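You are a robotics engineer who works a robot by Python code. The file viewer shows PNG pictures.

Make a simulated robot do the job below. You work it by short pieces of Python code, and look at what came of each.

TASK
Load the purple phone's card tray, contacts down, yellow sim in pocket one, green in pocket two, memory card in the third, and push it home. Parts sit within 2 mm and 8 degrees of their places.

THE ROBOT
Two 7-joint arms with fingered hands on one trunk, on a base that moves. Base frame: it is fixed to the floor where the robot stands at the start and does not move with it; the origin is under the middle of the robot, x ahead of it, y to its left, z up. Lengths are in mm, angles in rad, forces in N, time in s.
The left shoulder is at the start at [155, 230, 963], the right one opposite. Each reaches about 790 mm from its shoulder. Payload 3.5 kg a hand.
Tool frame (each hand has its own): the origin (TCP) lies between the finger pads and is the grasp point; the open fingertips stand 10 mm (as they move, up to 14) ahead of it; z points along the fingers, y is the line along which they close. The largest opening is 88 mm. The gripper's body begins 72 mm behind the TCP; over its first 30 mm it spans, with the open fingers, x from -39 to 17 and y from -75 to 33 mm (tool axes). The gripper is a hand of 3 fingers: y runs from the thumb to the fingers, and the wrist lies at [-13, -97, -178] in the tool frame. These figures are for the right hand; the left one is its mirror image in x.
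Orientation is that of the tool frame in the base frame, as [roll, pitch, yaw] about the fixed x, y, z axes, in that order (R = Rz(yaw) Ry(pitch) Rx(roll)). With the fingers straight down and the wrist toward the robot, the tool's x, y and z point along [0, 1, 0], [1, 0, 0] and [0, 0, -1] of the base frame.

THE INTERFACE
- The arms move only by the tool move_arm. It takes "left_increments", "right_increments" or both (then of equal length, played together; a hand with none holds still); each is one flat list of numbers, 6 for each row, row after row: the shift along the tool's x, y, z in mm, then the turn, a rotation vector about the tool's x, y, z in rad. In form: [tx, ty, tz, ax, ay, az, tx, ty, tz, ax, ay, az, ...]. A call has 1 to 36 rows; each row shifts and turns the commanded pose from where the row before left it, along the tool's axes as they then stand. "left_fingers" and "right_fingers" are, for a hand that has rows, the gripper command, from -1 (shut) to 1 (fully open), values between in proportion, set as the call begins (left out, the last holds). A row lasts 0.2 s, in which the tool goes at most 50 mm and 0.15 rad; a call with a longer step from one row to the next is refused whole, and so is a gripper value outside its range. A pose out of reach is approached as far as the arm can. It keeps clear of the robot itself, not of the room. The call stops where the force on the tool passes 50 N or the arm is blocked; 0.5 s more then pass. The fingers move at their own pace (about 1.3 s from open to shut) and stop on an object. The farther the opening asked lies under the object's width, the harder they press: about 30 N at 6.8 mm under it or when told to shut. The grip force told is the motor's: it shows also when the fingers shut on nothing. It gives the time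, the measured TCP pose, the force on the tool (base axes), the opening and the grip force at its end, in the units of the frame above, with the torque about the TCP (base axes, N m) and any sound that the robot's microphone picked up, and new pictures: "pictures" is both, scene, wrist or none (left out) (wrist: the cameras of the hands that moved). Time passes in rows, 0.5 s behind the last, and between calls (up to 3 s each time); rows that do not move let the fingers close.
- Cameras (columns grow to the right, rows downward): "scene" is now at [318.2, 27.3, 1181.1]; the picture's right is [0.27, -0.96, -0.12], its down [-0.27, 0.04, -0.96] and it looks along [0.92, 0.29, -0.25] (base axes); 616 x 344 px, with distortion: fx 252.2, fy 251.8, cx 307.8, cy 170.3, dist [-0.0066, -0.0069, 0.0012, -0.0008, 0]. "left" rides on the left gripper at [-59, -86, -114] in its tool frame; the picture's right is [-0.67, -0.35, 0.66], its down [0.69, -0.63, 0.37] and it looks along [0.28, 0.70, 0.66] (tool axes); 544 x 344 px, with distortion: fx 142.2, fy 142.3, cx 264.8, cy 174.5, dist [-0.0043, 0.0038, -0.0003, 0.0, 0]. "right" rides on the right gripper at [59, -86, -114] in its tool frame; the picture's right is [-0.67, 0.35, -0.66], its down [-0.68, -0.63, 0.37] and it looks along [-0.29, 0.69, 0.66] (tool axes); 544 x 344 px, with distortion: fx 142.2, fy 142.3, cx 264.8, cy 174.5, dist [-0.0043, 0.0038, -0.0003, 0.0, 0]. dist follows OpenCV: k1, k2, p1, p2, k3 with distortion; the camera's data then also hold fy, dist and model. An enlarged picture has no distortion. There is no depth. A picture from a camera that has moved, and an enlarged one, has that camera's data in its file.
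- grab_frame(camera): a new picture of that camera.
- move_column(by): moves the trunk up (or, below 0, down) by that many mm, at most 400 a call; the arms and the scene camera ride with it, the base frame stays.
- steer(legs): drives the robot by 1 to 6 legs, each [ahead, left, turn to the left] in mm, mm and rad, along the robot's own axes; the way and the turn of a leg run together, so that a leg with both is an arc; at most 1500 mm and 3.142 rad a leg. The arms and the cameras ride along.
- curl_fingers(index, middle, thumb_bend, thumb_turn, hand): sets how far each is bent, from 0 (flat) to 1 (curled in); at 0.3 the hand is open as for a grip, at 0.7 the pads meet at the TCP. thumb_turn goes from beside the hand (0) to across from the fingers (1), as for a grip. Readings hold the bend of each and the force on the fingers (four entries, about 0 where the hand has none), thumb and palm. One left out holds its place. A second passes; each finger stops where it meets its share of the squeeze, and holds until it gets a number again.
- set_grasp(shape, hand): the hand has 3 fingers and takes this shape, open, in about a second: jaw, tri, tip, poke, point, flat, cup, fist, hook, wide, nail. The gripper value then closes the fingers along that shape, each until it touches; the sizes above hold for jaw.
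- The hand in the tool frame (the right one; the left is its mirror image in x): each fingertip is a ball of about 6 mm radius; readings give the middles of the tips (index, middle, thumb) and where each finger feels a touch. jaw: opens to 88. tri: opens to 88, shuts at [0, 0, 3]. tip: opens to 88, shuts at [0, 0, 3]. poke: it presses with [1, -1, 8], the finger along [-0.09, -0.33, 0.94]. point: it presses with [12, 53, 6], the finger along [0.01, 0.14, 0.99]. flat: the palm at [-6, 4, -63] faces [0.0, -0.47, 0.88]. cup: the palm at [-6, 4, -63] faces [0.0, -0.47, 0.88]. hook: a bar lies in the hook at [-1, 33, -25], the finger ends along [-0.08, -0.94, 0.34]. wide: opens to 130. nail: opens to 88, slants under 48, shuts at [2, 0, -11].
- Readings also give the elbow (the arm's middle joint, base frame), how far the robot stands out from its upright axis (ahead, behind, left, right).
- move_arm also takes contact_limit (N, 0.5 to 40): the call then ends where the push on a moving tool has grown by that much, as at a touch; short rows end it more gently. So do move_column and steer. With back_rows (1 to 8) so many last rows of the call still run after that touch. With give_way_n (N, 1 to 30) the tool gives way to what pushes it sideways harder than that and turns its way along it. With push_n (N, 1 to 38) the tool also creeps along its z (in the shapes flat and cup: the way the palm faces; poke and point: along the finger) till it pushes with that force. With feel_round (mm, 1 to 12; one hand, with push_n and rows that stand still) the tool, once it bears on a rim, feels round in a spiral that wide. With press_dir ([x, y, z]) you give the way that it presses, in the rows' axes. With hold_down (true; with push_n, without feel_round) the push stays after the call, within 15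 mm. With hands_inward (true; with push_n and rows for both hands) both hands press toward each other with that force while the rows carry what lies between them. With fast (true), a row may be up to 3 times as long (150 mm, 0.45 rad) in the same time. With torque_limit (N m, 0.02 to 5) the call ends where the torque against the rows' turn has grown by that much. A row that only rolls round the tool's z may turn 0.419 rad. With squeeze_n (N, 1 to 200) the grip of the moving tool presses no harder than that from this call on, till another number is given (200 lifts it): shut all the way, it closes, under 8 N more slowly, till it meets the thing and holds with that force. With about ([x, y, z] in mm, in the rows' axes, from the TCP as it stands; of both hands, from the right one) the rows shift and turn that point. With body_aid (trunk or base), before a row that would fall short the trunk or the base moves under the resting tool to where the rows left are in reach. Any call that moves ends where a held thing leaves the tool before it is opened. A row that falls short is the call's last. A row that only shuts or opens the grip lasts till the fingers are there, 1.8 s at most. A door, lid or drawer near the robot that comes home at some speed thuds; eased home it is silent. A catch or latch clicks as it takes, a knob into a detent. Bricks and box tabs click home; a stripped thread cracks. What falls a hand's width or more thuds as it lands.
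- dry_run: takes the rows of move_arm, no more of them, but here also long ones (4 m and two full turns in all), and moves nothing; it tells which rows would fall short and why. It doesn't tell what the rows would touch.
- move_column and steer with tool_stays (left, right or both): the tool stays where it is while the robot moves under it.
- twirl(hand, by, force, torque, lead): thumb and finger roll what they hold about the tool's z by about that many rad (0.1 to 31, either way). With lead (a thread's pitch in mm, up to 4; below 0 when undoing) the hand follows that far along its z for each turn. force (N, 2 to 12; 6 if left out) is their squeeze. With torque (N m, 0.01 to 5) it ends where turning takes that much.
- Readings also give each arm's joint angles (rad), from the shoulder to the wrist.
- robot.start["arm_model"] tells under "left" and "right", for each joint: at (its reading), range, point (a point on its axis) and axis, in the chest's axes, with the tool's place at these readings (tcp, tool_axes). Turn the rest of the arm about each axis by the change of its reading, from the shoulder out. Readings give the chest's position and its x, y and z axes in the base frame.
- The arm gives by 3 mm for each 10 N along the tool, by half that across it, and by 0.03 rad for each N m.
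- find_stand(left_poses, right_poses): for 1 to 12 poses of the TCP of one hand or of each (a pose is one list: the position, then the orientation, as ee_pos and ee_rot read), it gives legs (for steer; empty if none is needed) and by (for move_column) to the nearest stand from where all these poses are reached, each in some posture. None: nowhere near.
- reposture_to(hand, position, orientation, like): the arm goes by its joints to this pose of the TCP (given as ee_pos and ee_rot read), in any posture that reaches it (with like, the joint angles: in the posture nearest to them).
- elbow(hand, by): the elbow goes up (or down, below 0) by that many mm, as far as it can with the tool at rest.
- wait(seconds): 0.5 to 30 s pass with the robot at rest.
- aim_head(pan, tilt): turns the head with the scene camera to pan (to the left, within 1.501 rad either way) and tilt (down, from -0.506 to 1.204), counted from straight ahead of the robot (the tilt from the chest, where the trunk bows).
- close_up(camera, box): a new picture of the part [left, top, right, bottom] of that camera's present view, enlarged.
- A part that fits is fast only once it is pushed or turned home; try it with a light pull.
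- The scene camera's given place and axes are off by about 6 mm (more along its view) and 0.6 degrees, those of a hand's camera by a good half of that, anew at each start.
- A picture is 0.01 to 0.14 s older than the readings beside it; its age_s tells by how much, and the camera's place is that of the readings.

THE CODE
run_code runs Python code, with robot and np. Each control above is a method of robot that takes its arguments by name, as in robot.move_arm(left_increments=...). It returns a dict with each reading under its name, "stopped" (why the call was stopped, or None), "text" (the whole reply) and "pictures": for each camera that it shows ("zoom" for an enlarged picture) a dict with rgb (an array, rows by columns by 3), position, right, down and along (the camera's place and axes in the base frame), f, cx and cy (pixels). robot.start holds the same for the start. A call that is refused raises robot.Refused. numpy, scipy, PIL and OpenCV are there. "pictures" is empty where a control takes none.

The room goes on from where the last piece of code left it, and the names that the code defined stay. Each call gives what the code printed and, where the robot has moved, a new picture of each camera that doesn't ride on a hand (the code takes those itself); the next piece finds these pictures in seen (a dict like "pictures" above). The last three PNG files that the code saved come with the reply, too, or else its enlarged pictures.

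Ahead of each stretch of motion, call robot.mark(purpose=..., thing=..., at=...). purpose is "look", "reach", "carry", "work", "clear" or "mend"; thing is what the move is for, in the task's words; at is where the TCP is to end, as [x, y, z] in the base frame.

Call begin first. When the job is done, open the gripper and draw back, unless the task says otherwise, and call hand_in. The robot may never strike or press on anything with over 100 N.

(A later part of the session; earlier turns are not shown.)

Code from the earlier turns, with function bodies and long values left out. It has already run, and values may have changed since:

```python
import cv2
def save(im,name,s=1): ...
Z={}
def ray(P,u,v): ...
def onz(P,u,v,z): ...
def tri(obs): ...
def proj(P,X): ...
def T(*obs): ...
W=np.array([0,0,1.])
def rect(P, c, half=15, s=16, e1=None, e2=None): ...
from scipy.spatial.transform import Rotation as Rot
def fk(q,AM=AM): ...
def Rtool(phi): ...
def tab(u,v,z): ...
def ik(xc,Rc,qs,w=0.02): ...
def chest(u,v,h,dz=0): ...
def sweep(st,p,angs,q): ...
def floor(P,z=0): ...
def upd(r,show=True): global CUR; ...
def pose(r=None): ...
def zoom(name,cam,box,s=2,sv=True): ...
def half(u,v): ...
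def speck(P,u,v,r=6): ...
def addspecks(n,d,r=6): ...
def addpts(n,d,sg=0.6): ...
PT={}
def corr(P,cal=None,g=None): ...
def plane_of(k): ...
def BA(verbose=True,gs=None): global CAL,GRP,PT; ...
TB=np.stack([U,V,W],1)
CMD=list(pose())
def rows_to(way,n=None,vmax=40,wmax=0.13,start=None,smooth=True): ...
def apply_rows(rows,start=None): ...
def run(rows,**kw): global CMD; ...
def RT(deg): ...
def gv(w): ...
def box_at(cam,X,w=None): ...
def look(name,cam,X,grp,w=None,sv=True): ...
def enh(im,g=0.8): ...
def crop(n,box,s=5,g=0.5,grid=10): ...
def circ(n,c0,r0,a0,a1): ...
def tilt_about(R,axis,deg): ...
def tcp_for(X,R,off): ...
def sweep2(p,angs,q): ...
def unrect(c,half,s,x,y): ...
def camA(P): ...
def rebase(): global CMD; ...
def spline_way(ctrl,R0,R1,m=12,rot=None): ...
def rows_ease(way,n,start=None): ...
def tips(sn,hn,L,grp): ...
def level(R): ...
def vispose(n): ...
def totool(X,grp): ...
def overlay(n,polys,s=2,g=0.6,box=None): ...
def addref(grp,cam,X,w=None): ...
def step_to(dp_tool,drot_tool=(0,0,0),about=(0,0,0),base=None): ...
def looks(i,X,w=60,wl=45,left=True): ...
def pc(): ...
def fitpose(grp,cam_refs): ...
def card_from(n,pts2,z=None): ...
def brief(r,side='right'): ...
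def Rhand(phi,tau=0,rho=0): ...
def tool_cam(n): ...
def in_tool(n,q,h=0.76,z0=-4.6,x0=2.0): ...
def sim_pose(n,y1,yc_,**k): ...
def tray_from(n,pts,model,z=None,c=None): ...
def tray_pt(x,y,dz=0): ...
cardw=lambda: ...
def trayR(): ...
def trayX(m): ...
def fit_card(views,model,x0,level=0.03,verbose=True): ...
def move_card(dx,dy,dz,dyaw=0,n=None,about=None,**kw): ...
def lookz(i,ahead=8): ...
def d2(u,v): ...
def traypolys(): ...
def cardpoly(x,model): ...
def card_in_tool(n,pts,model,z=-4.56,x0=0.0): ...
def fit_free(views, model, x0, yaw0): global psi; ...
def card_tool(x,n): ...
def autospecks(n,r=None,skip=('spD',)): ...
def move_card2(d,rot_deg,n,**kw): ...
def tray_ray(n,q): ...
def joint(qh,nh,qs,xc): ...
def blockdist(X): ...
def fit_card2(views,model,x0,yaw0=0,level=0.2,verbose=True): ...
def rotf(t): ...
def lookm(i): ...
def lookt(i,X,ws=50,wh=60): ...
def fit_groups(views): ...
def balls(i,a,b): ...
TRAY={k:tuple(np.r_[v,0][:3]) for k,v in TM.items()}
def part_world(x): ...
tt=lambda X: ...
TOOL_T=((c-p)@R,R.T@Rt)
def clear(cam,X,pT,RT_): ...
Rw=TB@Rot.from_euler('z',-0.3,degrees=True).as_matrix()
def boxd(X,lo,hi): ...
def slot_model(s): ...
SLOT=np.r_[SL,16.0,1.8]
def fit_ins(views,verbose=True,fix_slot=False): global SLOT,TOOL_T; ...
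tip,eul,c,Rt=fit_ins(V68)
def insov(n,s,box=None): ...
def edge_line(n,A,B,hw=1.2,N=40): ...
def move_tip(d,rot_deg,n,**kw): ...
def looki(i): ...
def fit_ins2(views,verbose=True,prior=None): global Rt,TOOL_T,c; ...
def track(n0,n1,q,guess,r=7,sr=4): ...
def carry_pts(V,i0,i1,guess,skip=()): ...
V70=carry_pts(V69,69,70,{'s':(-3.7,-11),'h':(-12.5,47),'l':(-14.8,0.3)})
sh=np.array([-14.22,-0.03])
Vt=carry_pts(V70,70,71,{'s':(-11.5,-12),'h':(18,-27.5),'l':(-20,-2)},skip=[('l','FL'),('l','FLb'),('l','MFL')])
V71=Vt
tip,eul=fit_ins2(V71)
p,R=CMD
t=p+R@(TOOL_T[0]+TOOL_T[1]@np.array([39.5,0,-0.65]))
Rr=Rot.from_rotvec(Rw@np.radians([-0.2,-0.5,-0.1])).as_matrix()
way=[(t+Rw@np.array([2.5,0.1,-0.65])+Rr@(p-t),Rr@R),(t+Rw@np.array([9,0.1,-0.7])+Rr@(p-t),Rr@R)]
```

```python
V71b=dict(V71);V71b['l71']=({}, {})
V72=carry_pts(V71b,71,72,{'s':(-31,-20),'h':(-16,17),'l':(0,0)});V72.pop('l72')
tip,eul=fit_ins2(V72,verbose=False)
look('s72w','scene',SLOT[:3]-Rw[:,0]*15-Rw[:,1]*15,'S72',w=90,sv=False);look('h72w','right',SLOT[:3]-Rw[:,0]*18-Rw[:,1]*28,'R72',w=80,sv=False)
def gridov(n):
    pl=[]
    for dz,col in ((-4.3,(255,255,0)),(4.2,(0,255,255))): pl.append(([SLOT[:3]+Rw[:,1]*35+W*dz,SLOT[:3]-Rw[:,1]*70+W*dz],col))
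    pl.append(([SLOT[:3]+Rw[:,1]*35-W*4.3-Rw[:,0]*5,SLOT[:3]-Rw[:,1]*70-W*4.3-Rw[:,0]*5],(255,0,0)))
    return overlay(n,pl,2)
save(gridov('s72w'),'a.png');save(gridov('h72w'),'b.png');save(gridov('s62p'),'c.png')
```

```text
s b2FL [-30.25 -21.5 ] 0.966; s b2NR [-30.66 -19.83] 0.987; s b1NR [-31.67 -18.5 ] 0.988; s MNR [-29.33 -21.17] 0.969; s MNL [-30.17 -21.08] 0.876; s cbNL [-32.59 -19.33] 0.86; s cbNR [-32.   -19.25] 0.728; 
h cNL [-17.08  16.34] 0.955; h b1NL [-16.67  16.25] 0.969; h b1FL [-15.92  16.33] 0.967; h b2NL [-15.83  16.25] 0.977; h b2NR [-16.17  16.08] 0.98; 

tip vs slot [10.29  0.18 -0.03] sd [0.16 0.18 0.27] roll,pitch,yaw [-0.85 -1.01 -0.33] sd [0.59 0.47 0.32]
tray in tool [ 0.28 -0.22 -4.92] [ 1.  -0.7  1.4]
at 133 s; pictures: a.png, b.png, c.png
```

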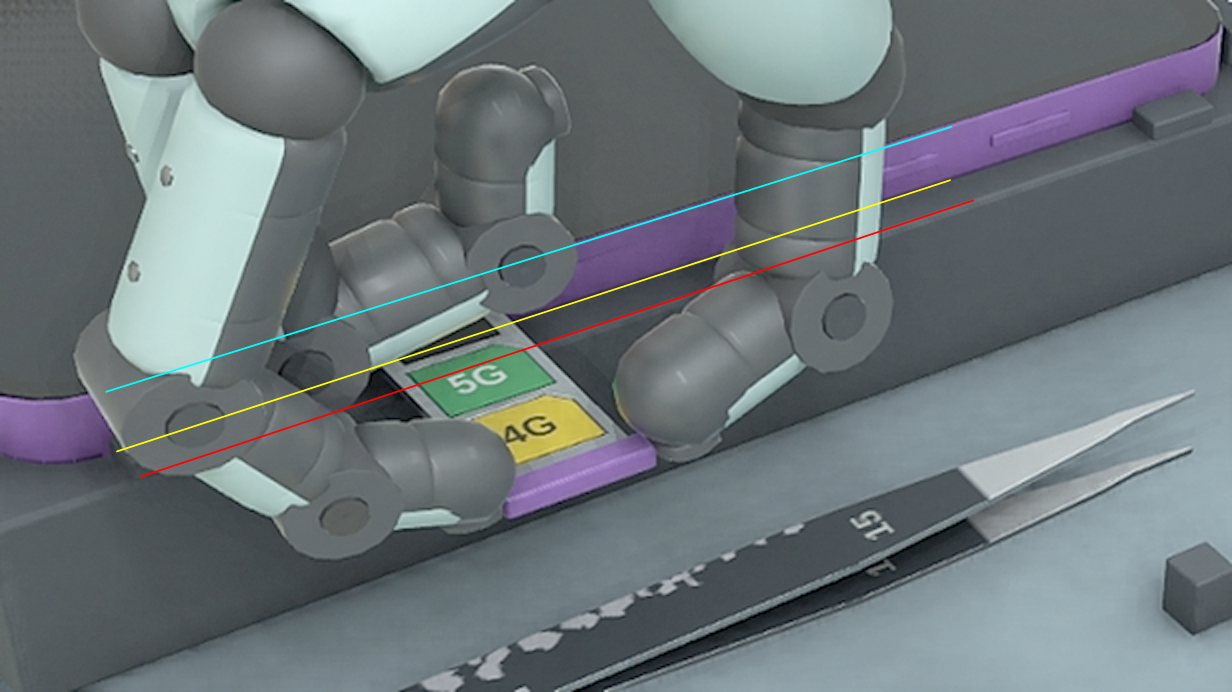

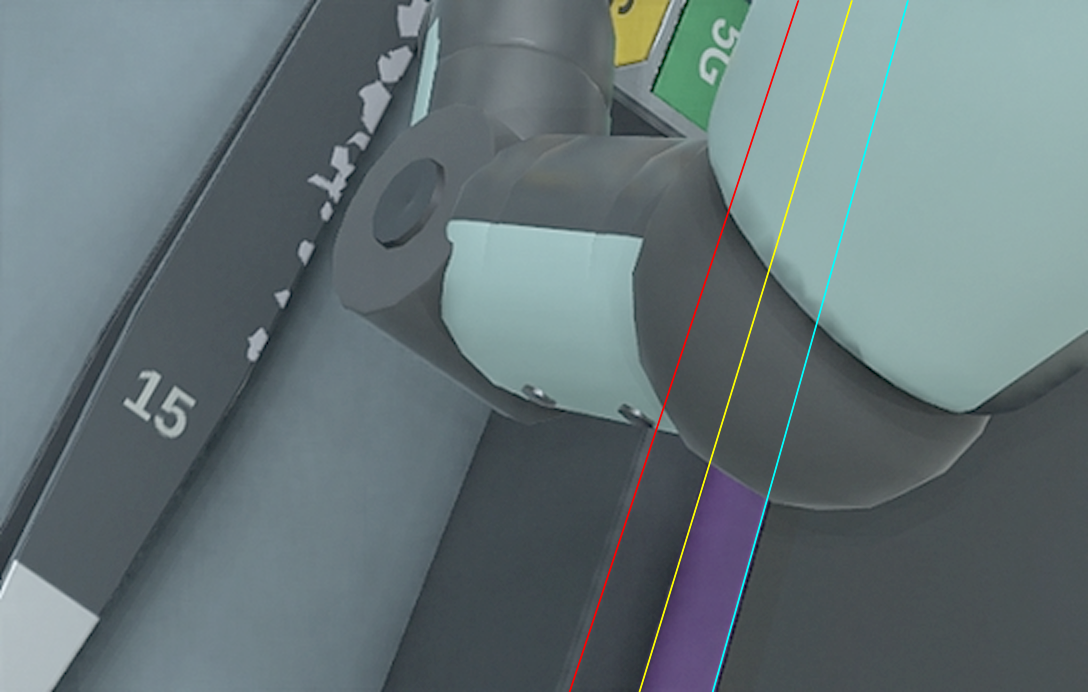

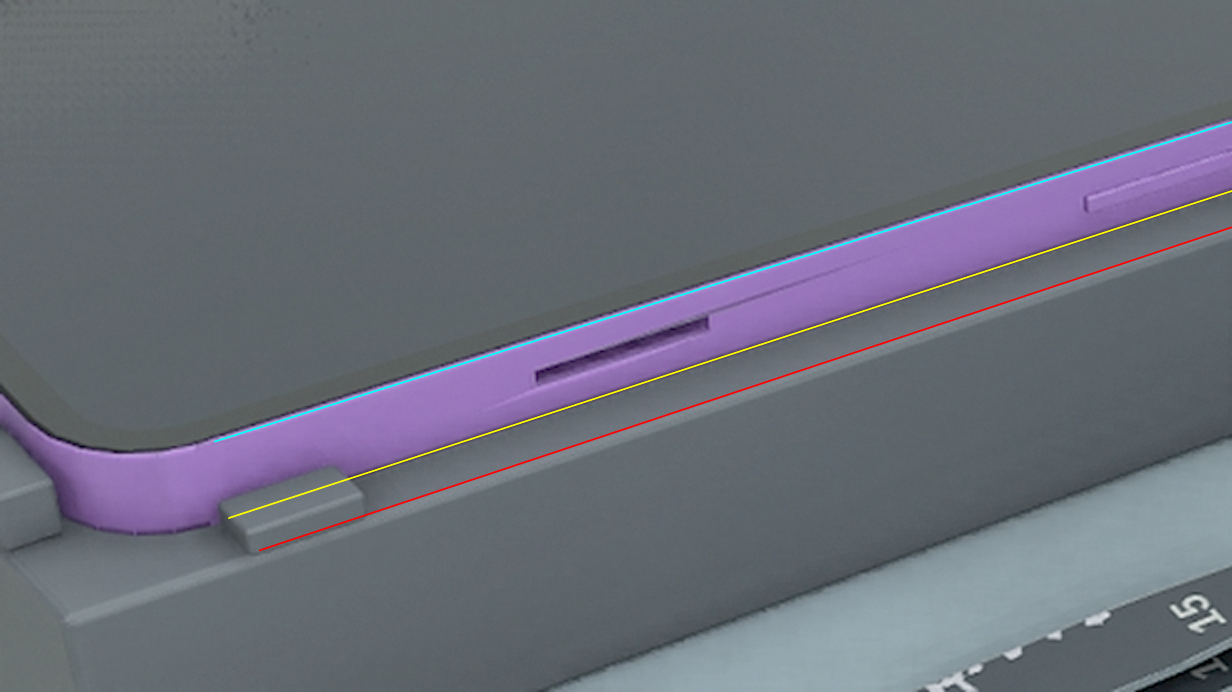

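```python
Qh,Qs=corr(Z['h72w']),corr(Z['s72w'])
X,e=tri([(Qh,*half(408,202)),(Qs,*half(845,317))]);print('thumb IP near cap',((X-SLOT[:3])@Rw).round(1),e)
lead=[]
for dz in (-3,0,3):
    a=(onz(Qh,*half(535,423),X[2]+dz)-SLOT[:3])@Rw;lead.append(a[0]);print(dz,a.round(1),((onz(Qh,*half(343,305),X[2]+dz)-SLOT[:3])@Rw).round(1))
go=min(14.0,-max(lead)-4.0);print('advance',go)
rebase();p,R=CMD
r=run(rows_ease([(p+Rw@np.array([go,0,0.2]),R)],6),contact_limit=2.5)
look('s73','scene',SLOT[:3]-Rw[:,0]*15-Rw[:,1]*10,'S73',w=80,sv=False);look('h73','right',SLOT[:3]-Rw[:,0]*12-Rw[:,1]*15,'R73',w=90,sv=False)
save(enh(Z['s73']['rgb'],0.6),'a.png',2);save(enh(Z['h73']['rgb'],0.6),'b.png',2)
```

```text
thumb IP near cap [-35.4 -31.   12.6] [0.01, 0.01]
-3 [-20.8 -36.7   9.6] [-35.3 -37.3   9.6]
0 [-22.2 -38.   12.6] [-36.3 -38.6  12.6]
3 [-23.7 -39.3  15.6] [-37.4 -39.9  15.6]
advance 14.0
rows 6 max step 3.2 0.0
t 134.6 stopped None
ee_pos [898.9, 155.5, 849.1]; ee_rot [-3.122, -0.149, -2.87]; wrist_force [-0.5, 0.4, 0.7]; width 12.8; grip_force 3.4; finger forces [1.7, 0.0, 0.0, 0.0, 1.3, 0.0]; fingertips [[2.0, 11.8, -10.3], [-7.1, -2.4, -45.2], [1.8, -12.0, -12.5]]; touch [[-0.9, 7.6, -4.8], None, [-1.4, -6.8, -6.1]]; bend [0.73, 0.97, 0.5, 1.0]; joint angles [1.845, 1.031, -1.1, 1.246, -1.55, 1.892, 1.522]
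meas-cmd (tab) [-0.77 -0.87  0.1 ] rot mrad [ 1.  -0.   2.9] TCP tab [ 903.86 -123.42  849.1 ]
at 135 s; pictures: scene, a.png, b.png
```

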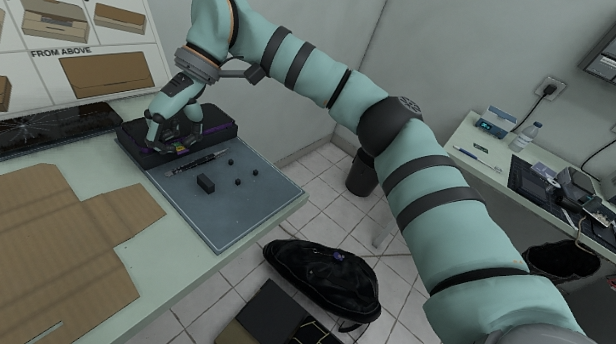

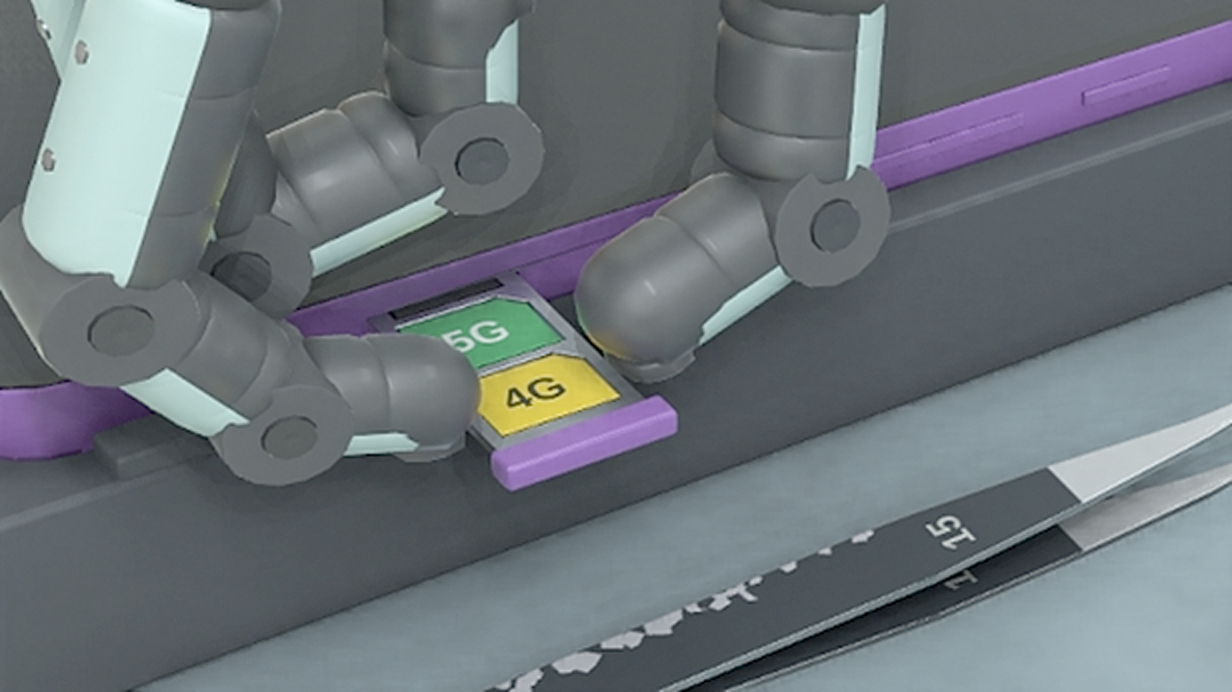

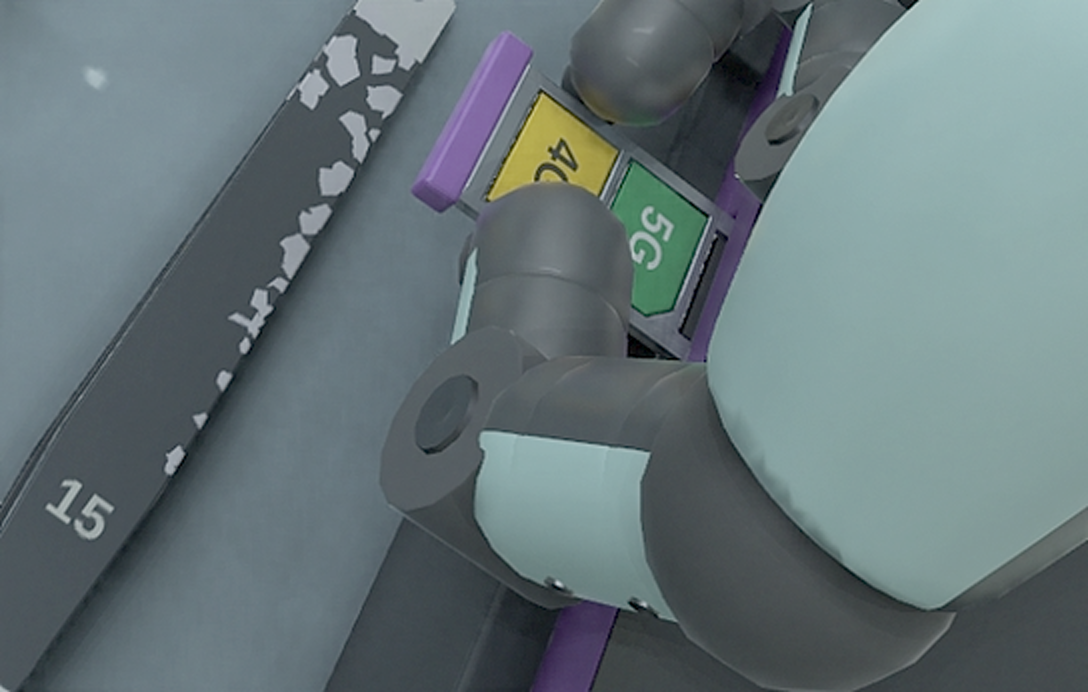

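```python
X0=SLOT[:3]-Rw[:,0]*12
look('s73z','scene',X0,'S73',w=36,sv=False);look('h73z','right',X0,'R73',w=42,sv=False)
for k in ('spA','spC'): addref('S73','scene',PT[k],w=50)
autospecks('h73')
for k in ('spC','spE'): addref('R73','right',PT[k],w=60)
save(enh(Z['s73z']['rgb'],0.6),'a.png',2);save(enh(Z['h73z']['rgb'],0.6),'b.png',2)
print(CUR['text'][:1500])
```

```text
ref322 [('spA', 0.6, 0.3)]
ref323 [('spC', 0.9, 1.1), ('spE', 1.0, 1.0)]
h73 [('spA', -4.0, 3.5)]
ref324 [('spC', -8.4, 7.1)]
ref325 [('spE', -10.4, 10.0)]
t: 134.6
left_ee_pos: [655.1, 526.3, 1072.8]
left_ee_rot: [-3.14, 0.002, 1.667]
left_wrist_force: [0.1, 0.2, 0.4]
left_wrist_torque: [0.01, 0.02, 0.01]
left_width: 87.5
left_grip_force: 0.1
left_shape: jaw
left_bend: [0.3, 0.3, 0.3, 0.97]
left_finger forces: [0.0, 0.0, 0.1, 0.0, 0.0, 0.0]
left_fingertips: [[-5.1, 49.0, 2.0], [8.6, 49.5, 2.7], [0.6, -50.3, 1.2]]
left_joint angles: [2.431, 1.66, -0.853, 2.176, 2.861, -2.428, 2.089]
left_elbow: [487.6, 757.3, 1093.6]
right_ee_pos: [898.9, 155.5, 849.1]
right_ee_rot: [-3.122, -0.149, -2.87]
right_wrist_force: [-0.5, 0.4, 0.7]
right_wrist_torque: [-0.04, 0.0, -0.01]
right_width: 12.8
right_grip_force: 3.4
right_shape: nail
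right_bend: [0.73, 0.97, 0.5, 1.0]
right_finger forces: [1.7, 0.0, 0.0, 0.0, 1.3, 0.0]
right_fingertips: [[2.0, 11.8, -10.3], [-7.1, -2.4, -45.2], [1.8, -12.0, -12.5]]
right_touch: [[-0.9, 7.6, -4.8], -, [-1.4, -6.8, -6.1]]
right_joint angles: [1.845, 1.031, -1.1, 1.246, -1.55, 1.892, 1.522]
right_elbow: [729.7, -90.1, 978.1]
right joints allow a turn about the tool's z of: [1.047, -0.698]
trunk travel left (down, up): [-56.0, 399.0]
robot x, y, heading: [276.0, 250.7, 0.087]
stands out: [714.0, 253.0, 553.0, 452.0]
chest position: [372.0, 261.8, 955.4]
chest axes: [[0.9086, 0.0859, -0.4087], [-0.0942, 0.9955, -0.0003], [0.4068, 0.0388, 0.9127]]
head pan, tilt: [-0.723, 0.422]
at 135 s; pictures: a.png, b.png
```

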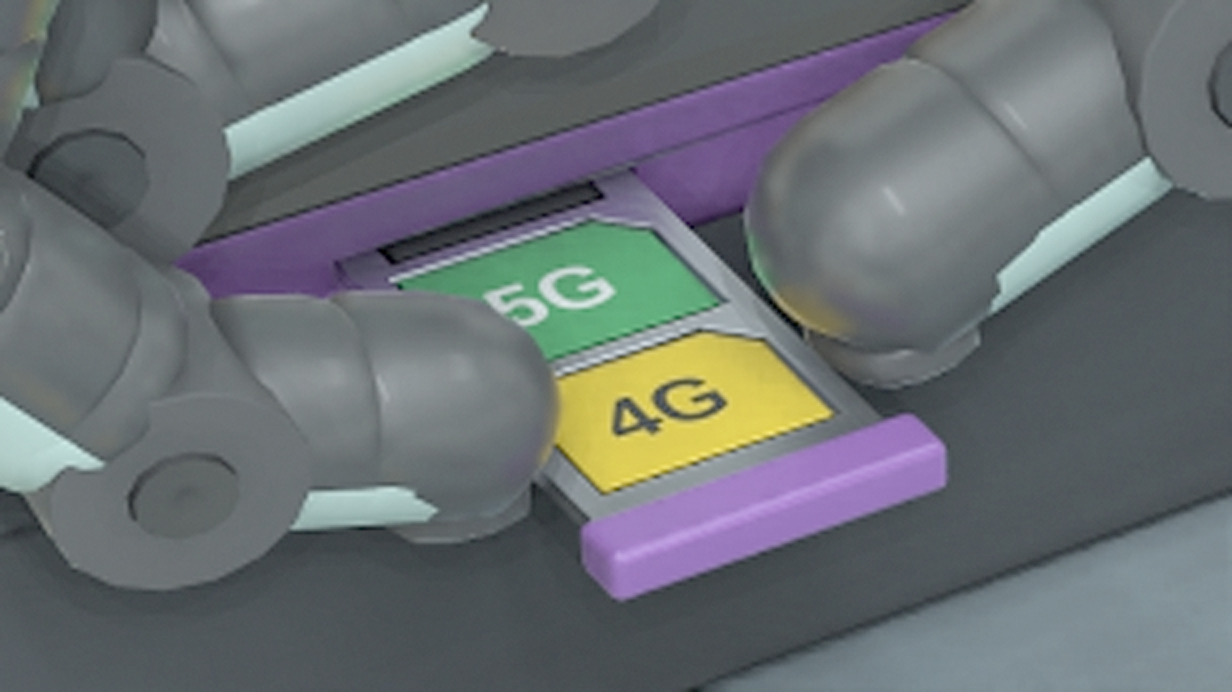

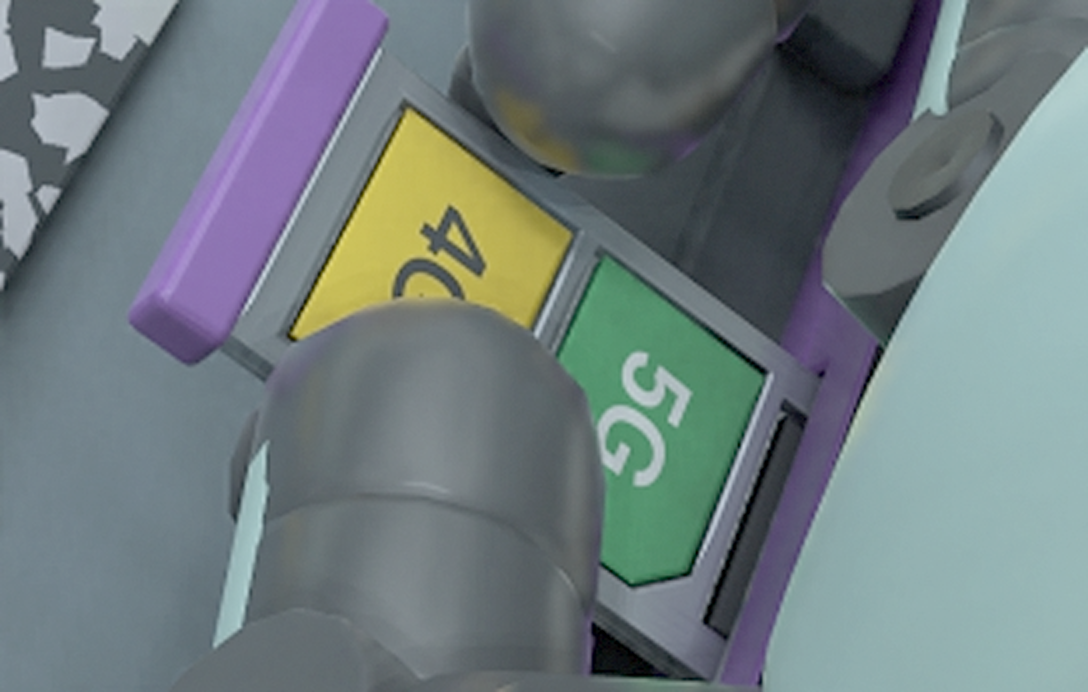

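```python
import inspect
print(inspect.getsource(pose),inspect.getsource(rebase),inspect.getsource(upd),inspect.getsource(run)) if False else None
print({k:np.round(v,2).tolist() for k,v in TRAY.items()})
print(CUR['text'])
print([k for k in Z if '73' in k])
save(enh(cv2.resize(Z['s73z']['rgb'],None,fx=2,fy=2,interpolation=cv2.INTER_CUBIC),0.6),'a.png')
save(enh(cv2.resize(Z['h73z']['rgb'],None,fx=2,fy=2,interpolation=cv2.INTER_CUBIC),0.6),'b.png')
if 'l73' in Z: save(enh(cv2.resize(Z['l73']['rgb'],None,fx=2,fy=2,interpolation=cv2.INTER_CUBIC),0.6),'c.png')
```

```text
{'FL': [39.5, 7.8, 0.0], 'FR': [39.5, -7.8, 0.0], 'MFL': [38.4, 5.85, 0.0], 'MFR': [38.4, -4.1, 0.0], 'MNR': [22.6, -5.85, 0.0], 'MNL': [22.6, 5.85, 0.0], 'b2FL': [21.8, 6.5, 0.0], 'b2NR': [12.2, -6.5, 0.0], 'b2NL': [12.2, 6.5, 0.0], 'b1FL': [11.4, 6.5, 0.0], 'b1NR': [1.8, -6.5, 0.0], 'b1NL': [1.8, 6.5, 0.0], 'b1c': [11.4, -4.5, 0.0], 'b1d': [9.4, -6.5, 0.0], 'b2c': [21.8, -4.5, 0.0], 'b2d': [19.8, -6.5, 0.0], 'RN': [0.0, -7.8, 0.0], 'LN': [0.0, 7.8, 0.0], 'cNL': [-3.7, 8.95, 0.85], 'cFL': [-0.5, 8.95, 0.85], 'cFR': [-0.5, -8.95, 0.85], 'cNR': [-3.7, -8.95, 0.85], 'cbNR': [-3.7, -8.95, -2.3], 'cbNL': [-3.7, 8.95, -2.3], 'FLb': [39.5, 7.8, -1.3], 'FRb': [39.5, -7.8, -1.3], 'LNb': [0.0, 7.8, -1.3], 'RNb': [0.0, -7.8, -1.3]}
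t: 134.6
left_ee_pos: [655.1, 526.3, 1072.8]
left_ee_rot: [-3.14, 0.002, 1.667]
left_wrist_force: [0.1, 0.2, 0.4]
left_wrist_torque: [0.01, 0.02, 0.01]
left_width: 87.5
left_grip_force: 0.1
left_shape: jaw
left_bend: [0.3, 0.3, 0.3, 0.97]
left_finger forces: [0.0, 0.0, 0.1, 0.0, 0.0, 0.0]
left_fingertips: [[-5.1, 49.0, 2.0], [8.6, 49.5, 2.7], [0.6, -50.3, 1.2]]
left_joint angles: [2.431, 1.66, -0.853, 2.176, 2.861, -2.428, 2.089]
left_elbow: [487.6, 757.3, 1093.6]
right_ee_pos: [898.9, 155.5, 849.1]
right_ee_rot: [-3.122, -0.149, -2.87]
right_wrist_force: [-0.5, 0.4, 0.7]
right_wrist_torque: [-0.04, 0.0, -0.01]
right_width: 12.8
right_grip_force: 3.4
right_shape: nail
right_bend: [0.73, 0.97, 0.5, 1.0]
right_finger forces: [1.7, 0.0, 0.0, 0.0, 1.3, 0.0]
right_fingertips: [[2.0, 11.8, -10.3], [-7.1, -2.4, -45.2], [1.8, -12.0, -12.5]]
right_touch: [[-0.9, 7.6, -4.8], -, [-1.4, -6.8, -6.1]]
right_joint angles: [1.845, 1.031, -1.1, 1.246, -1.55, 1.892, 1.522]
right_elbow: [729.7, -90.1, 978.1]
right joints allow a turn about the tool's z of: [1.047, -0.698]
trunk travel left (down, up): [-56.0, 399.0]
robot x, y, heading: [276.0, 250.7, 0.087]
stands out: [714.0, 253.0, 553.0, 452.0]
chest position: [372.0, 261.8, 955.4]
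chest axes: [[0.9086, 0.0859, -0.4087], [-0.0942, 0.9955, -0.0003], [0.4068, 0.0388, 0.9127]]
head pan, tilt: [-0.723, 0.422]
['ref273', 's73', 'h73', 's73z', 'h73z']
at 135 s; pictures: a.png, b.png
```

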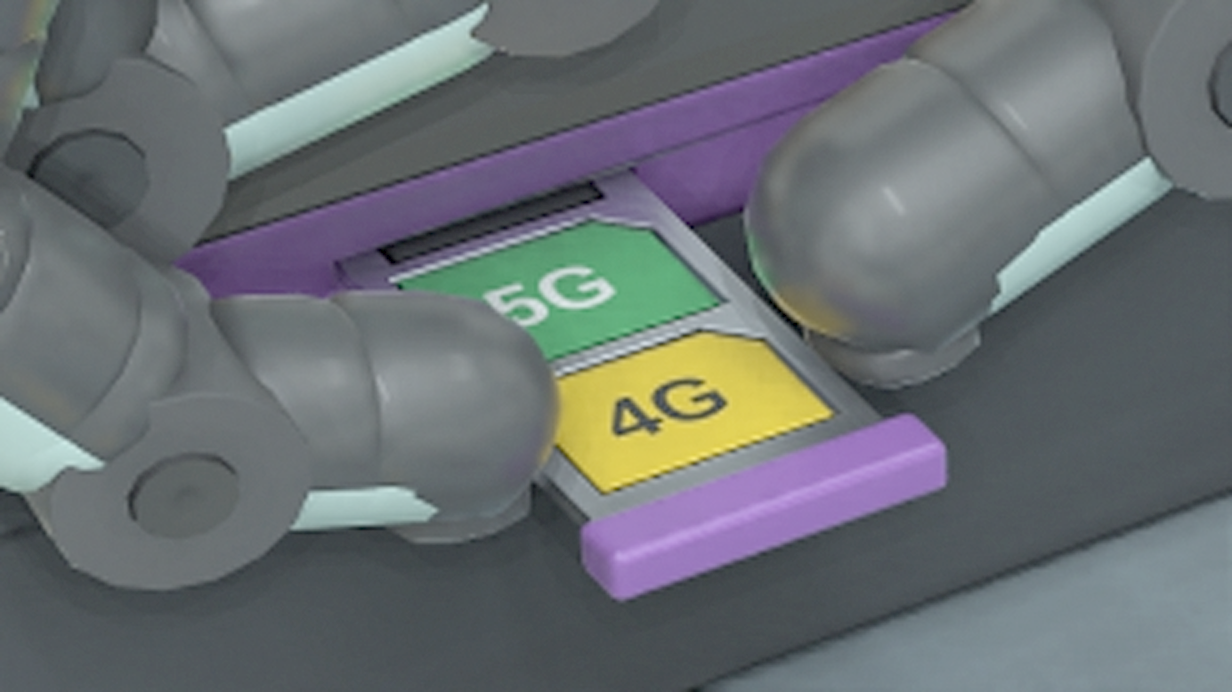

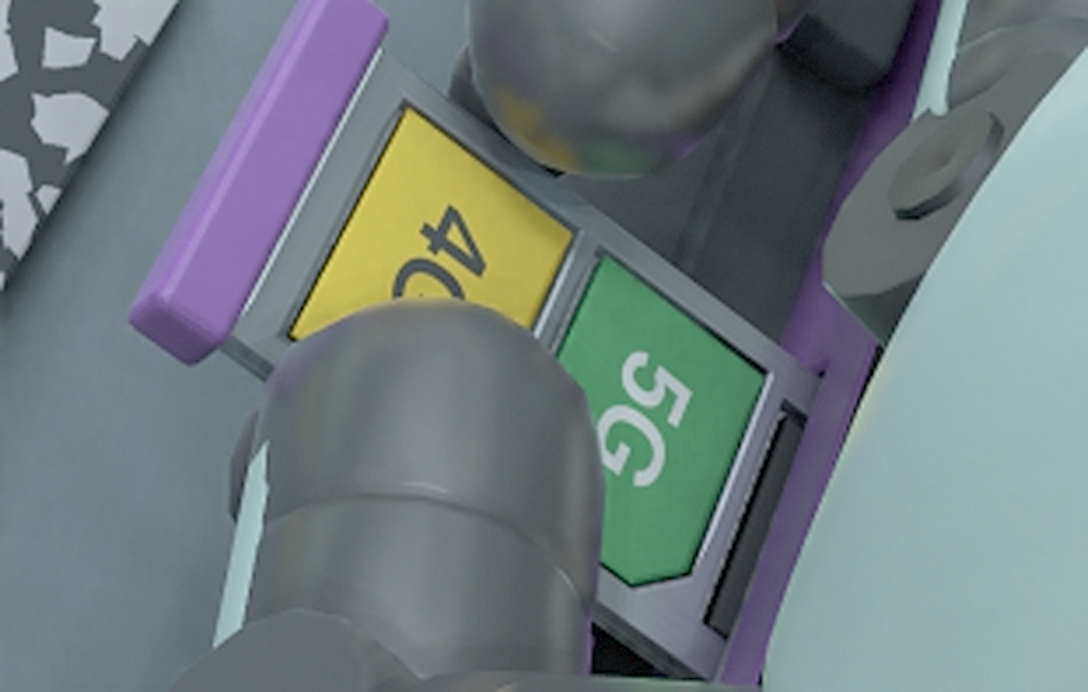

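```python
print([k for k in Z if k[0] in 'shl' and k[1:3].isdigit() and int(k[1:3])>=58])
Xm=SLOT[:3]+W*0.5
look('s74m','scene',Xm,'S73',w=30,sv=False);look('h74m','right',Xm,'R73',w=30,sv=False);look('l74m','left',Xm,'L73',w=30,sv=False)
for n,f in (('s74m','a.png'),('h74m','b.png'),('l74m','c.png')):
    print(Z[n]['rgb'].shape,Z[n]['f'])
    save(enh(cv2.resize(Z[n]['rgb'],None,fx=2,fy=2,interpolation=cv2.INTER_CUBIC),0.5),f)
```

```text
['h58', 's58', 's58wall', 's59z', 'h59z', 's59t', 's60t', 'h60z', 's61t', 'h61z', 's62t', 'h62z', 's62p', 'h62p', 's62q', 's62c', 'h62c', 's63', 'h63', 'l63', 's64', 'h64', 's65', 'h65', 's66', 'h66', 's67', 'h67', 'l67', 's68', 'h68', 'l68', 's69', 'h69', 'l69', 's70', 'h70', 'l70', 's71', 'h71', 'l71', 's72', 'h72', 'l72', 's72w', 'h72w', 's73', 'h73', 's73z', 'h73z']
(346, 616, 3) 3795.8
(346, 544, 3) 2249.1
(346, 544, 3) 2249.1
at 135 s; pictures: a.png, b.png, c.png
```

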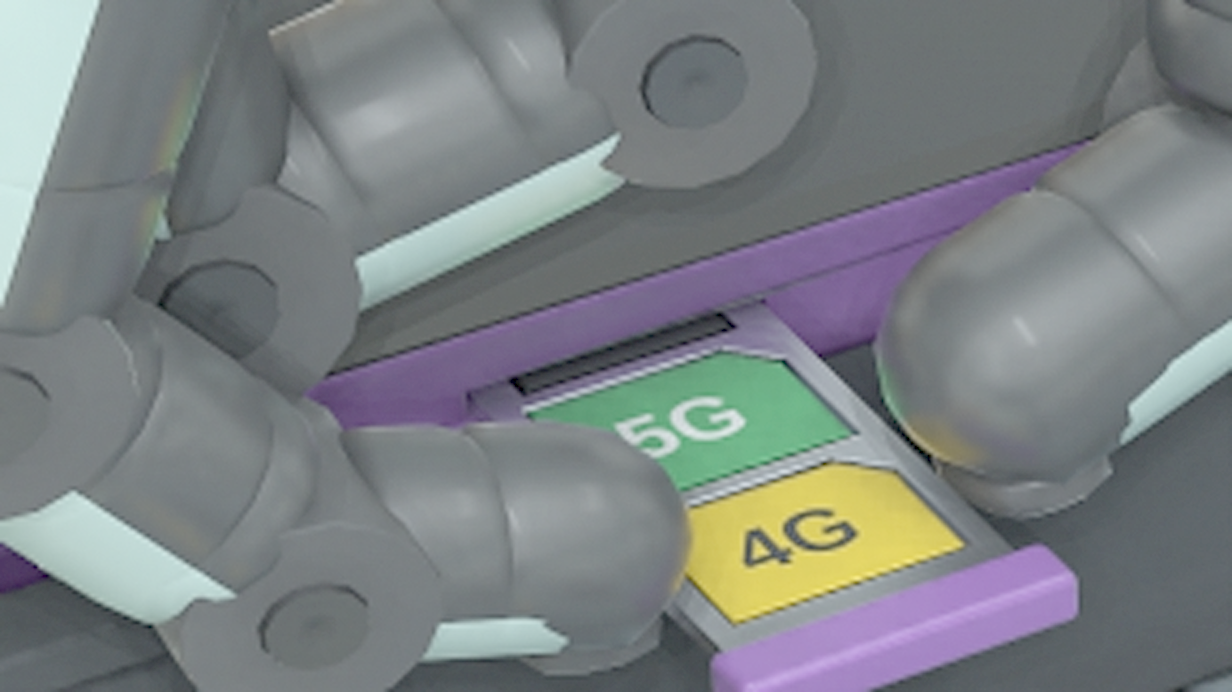

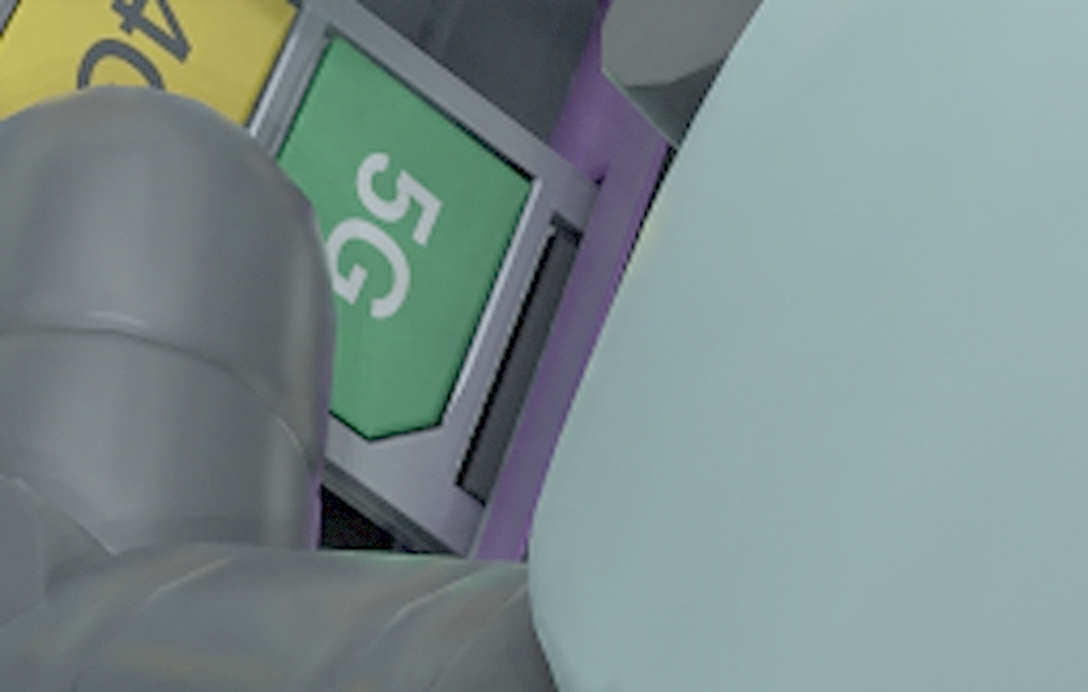

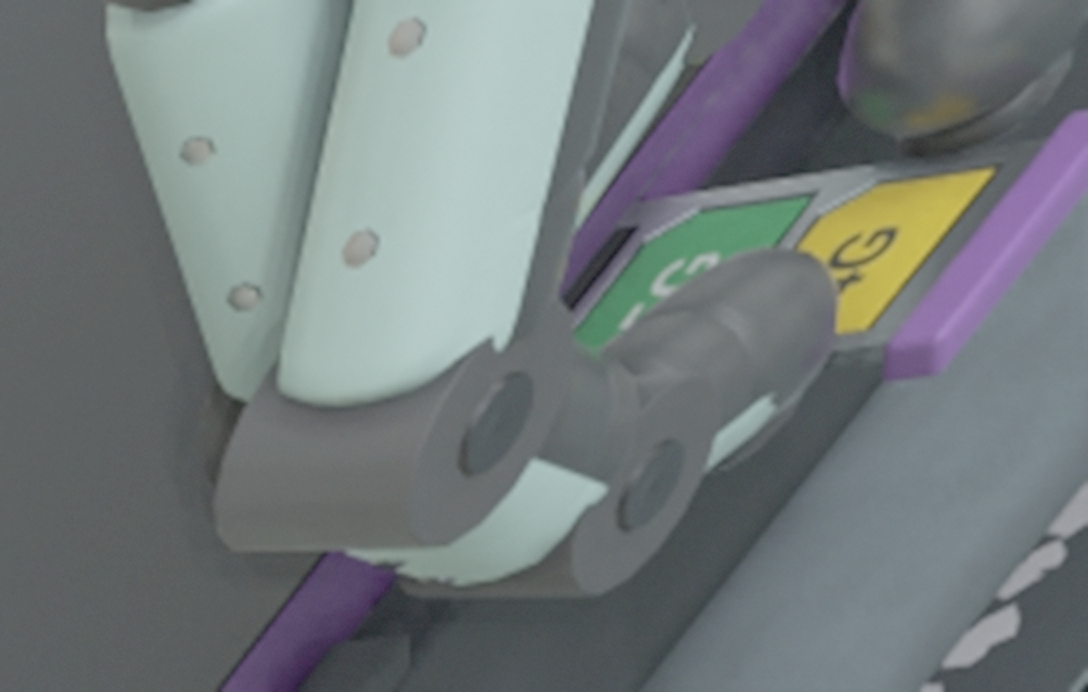

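```python
for n,f in (('s70','a.png'),('h70','b.png'),('s72','c.png')):
    save(enh(cv2.resize(Z[n]['rgb'],None,fx=2.5,fy=2.5,interpolation=cv2.INTER_CUBIC),0.45),f)
```

```text
at 135 s; pictures: a.png, b.png, c.png
```

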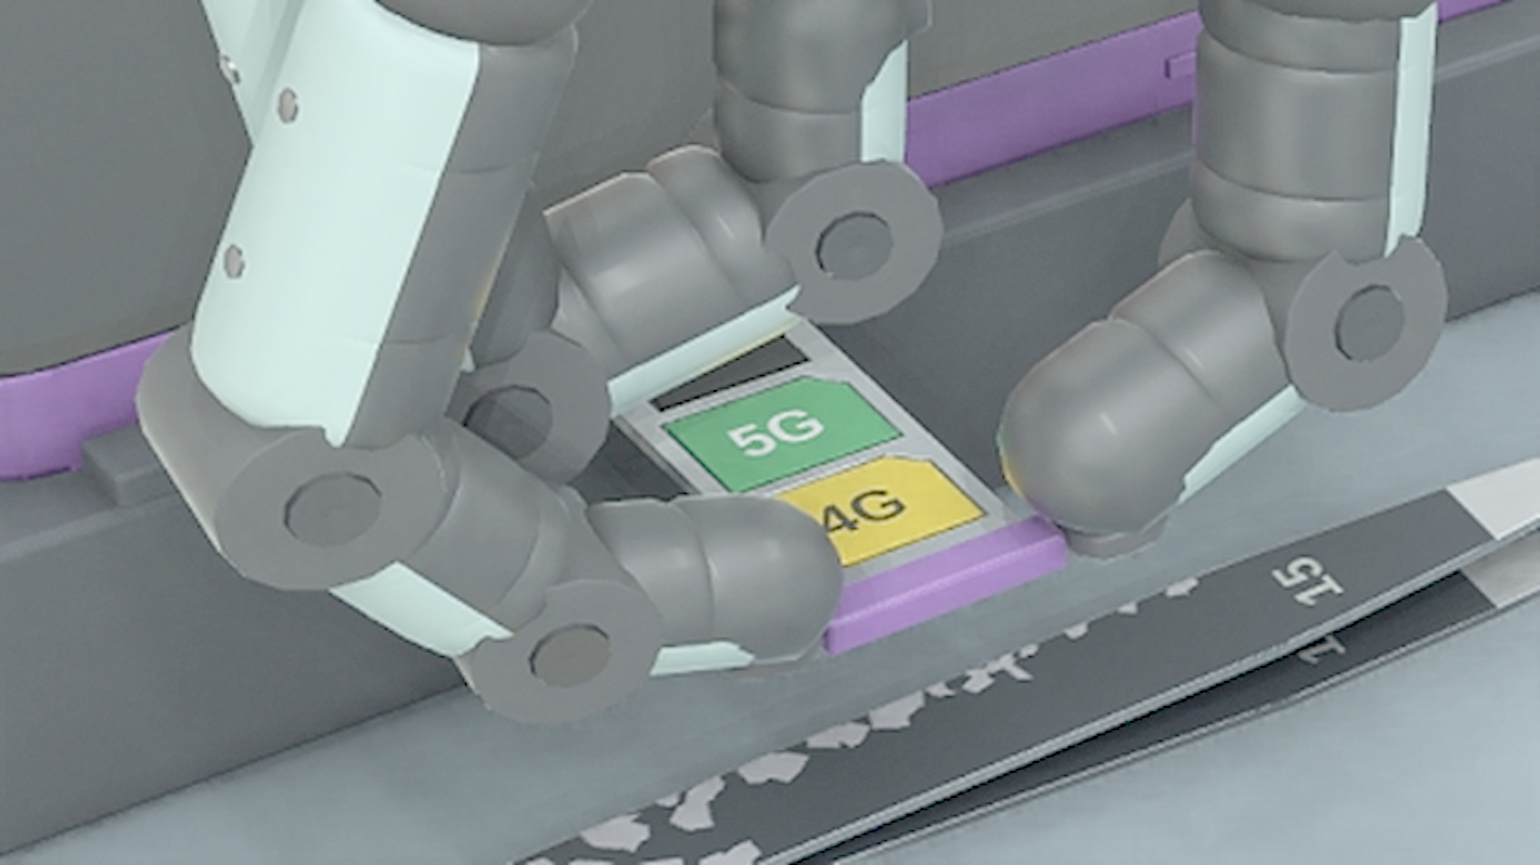

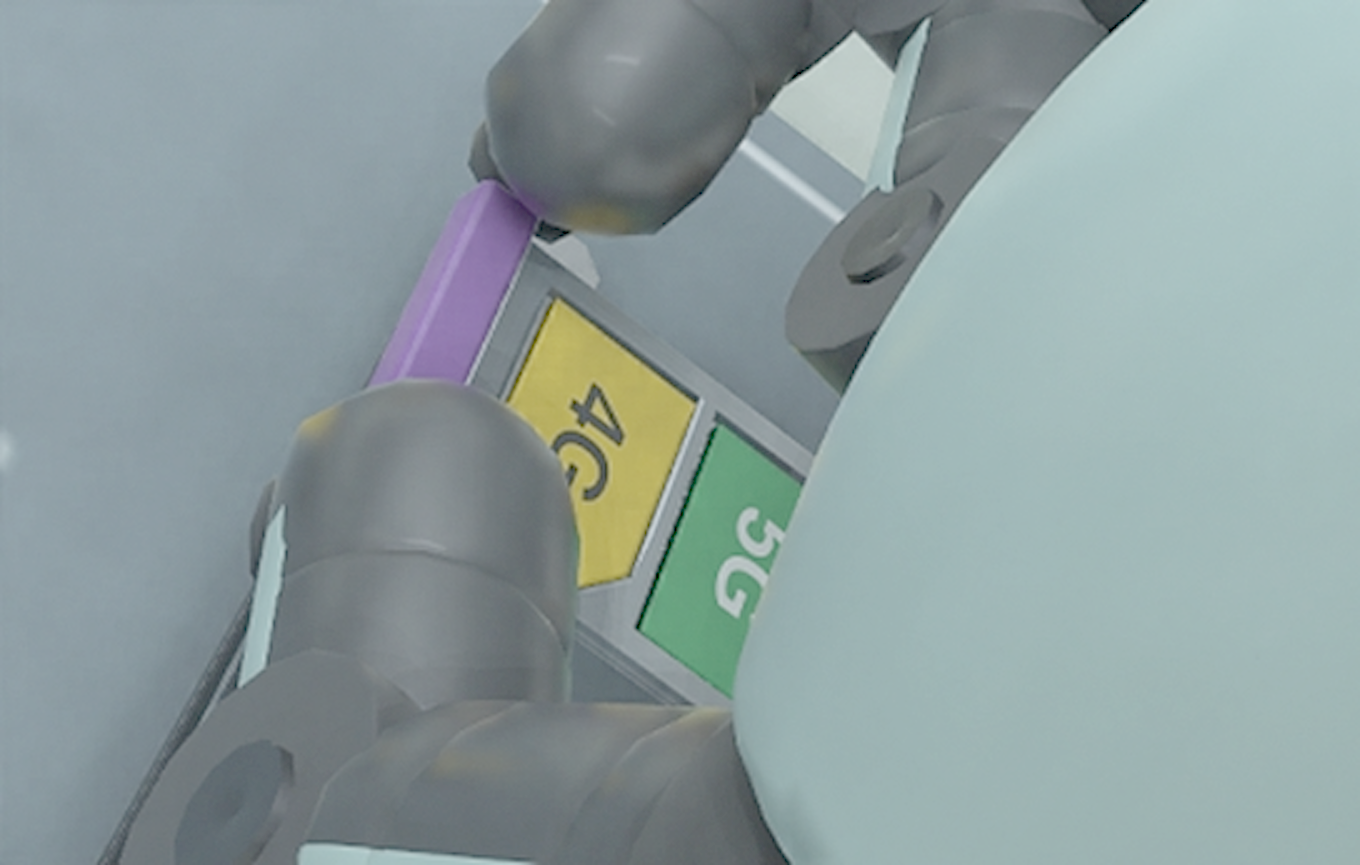

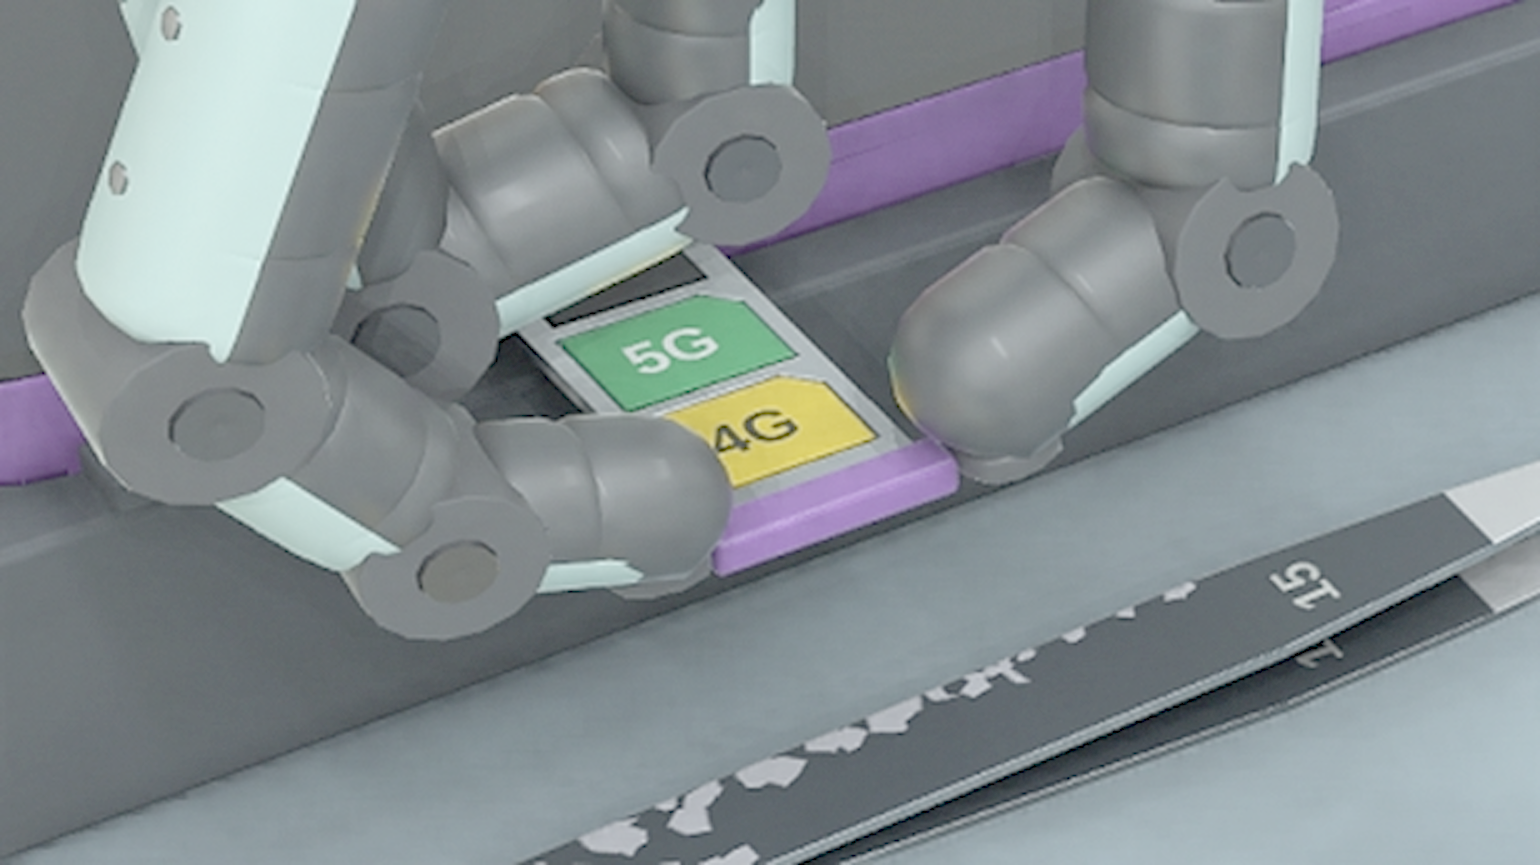

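```python
H=lambda d:{k:np.array(half(*v)) for k,v in d.items()}
views={'s73z':(H({'TL':(334,261),'TR':(632,168)}),H({'b1NL':(602,495),'b1NR':(838,416),'b2NR':(730,303),'b2FL':(390,278),'MNL':(391,265),'MNR':(607,195),'cFR':(912,412),'cFL':(581,522)})),
 'h73z':({},H({'b1NL':(404,99),'b1FL':(578,230),'b2NL':(598,247),'b2FL':(775,372),'b1NR':(284,340),'b2c':(694,574),'b2d':(632,590),'MNL':(784,398),'MNR':(702,621)}))}
tip,eul=fit_ins2(views)
capc=c+Rt@np.array([-3.7,0,-0.725]);print('cap face centre',capc.round(2),(capc@TB).round(2) if False else ((capc-SLOT[:3])@Rw).round(2))
save(insov('s73z',2),'a.png');save(insov('h73z',2),'b.png')
```

```text
tip vs slot [16.06 -0.33  0.07] sd [0.11 0.1  0.15] roll,pitch,yaw [ 0.11 -1.08 -0.47] sd [0.24 0.18 0.12]
tray in tool [ 7.64  0.03 -3.57] [ 1.9 -0.5  1.1]
{('s73z', 'TL'): [0.6, 0.5], ('s73z', 'TR'): [0.7, -0.5], ('s73z', 't', 'b1NL'): [-0.6, 0.8], ('s73z', 't', 'b1NR'): [2.8, -1.1], ('s73z', 't', 'b2NR'): [0.5, -0.6], ('s73z', 't', 'b2FL'): [-2.5, -0.6], ('s73z', 't', 'MNL'): [-1.0, -0.3], ('s73z', 't', 'MNR'): [0.6, 0.3], ('s73z', 't', 'cFR'): [0.5, -0.5], ('s73z', 't', 'cFL'): [-1.5, 1.9], ('h73z', 't', 'b1NL'): [-1.0, -0.9], ('h73z', 't', 'b1FL'): [2.2, 0.4], ('h73z', 't', 'b2NL'): [-0.4, -2.7], ('h73z', 't', 'b2FL'): [-1.0, -0.1], ('h73z', 't', 'b1NR'): [-1.4, -1.0], ('h73z', 't', 'b2c'): [-0.4, 4.1], ('h73z', 't', 'b2d'): [3.5, 2.5], ('h73z', 't', 'MNL'): [-0.5, -1.8], ('h73z', 't', 'MNR'): [-1.9, -0.2], ('ref322', 'spA'): [-0.8, 0.4], ('ref323', 'spC'): [0.1, -0.0], ('ref323', 'spE'): [-0.1, -0.4], ('h73', 'spA'): [1.0, -0.8], ('ref324', 'spC'): [0.3, -0.5], ('ref325', 'spE'): [0.3, 0.2]}
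cap face centre [888.58 152.65 852.97] [-27.13   0.03  -0.82]
at 135 s; pictures: a.png, b.png
```

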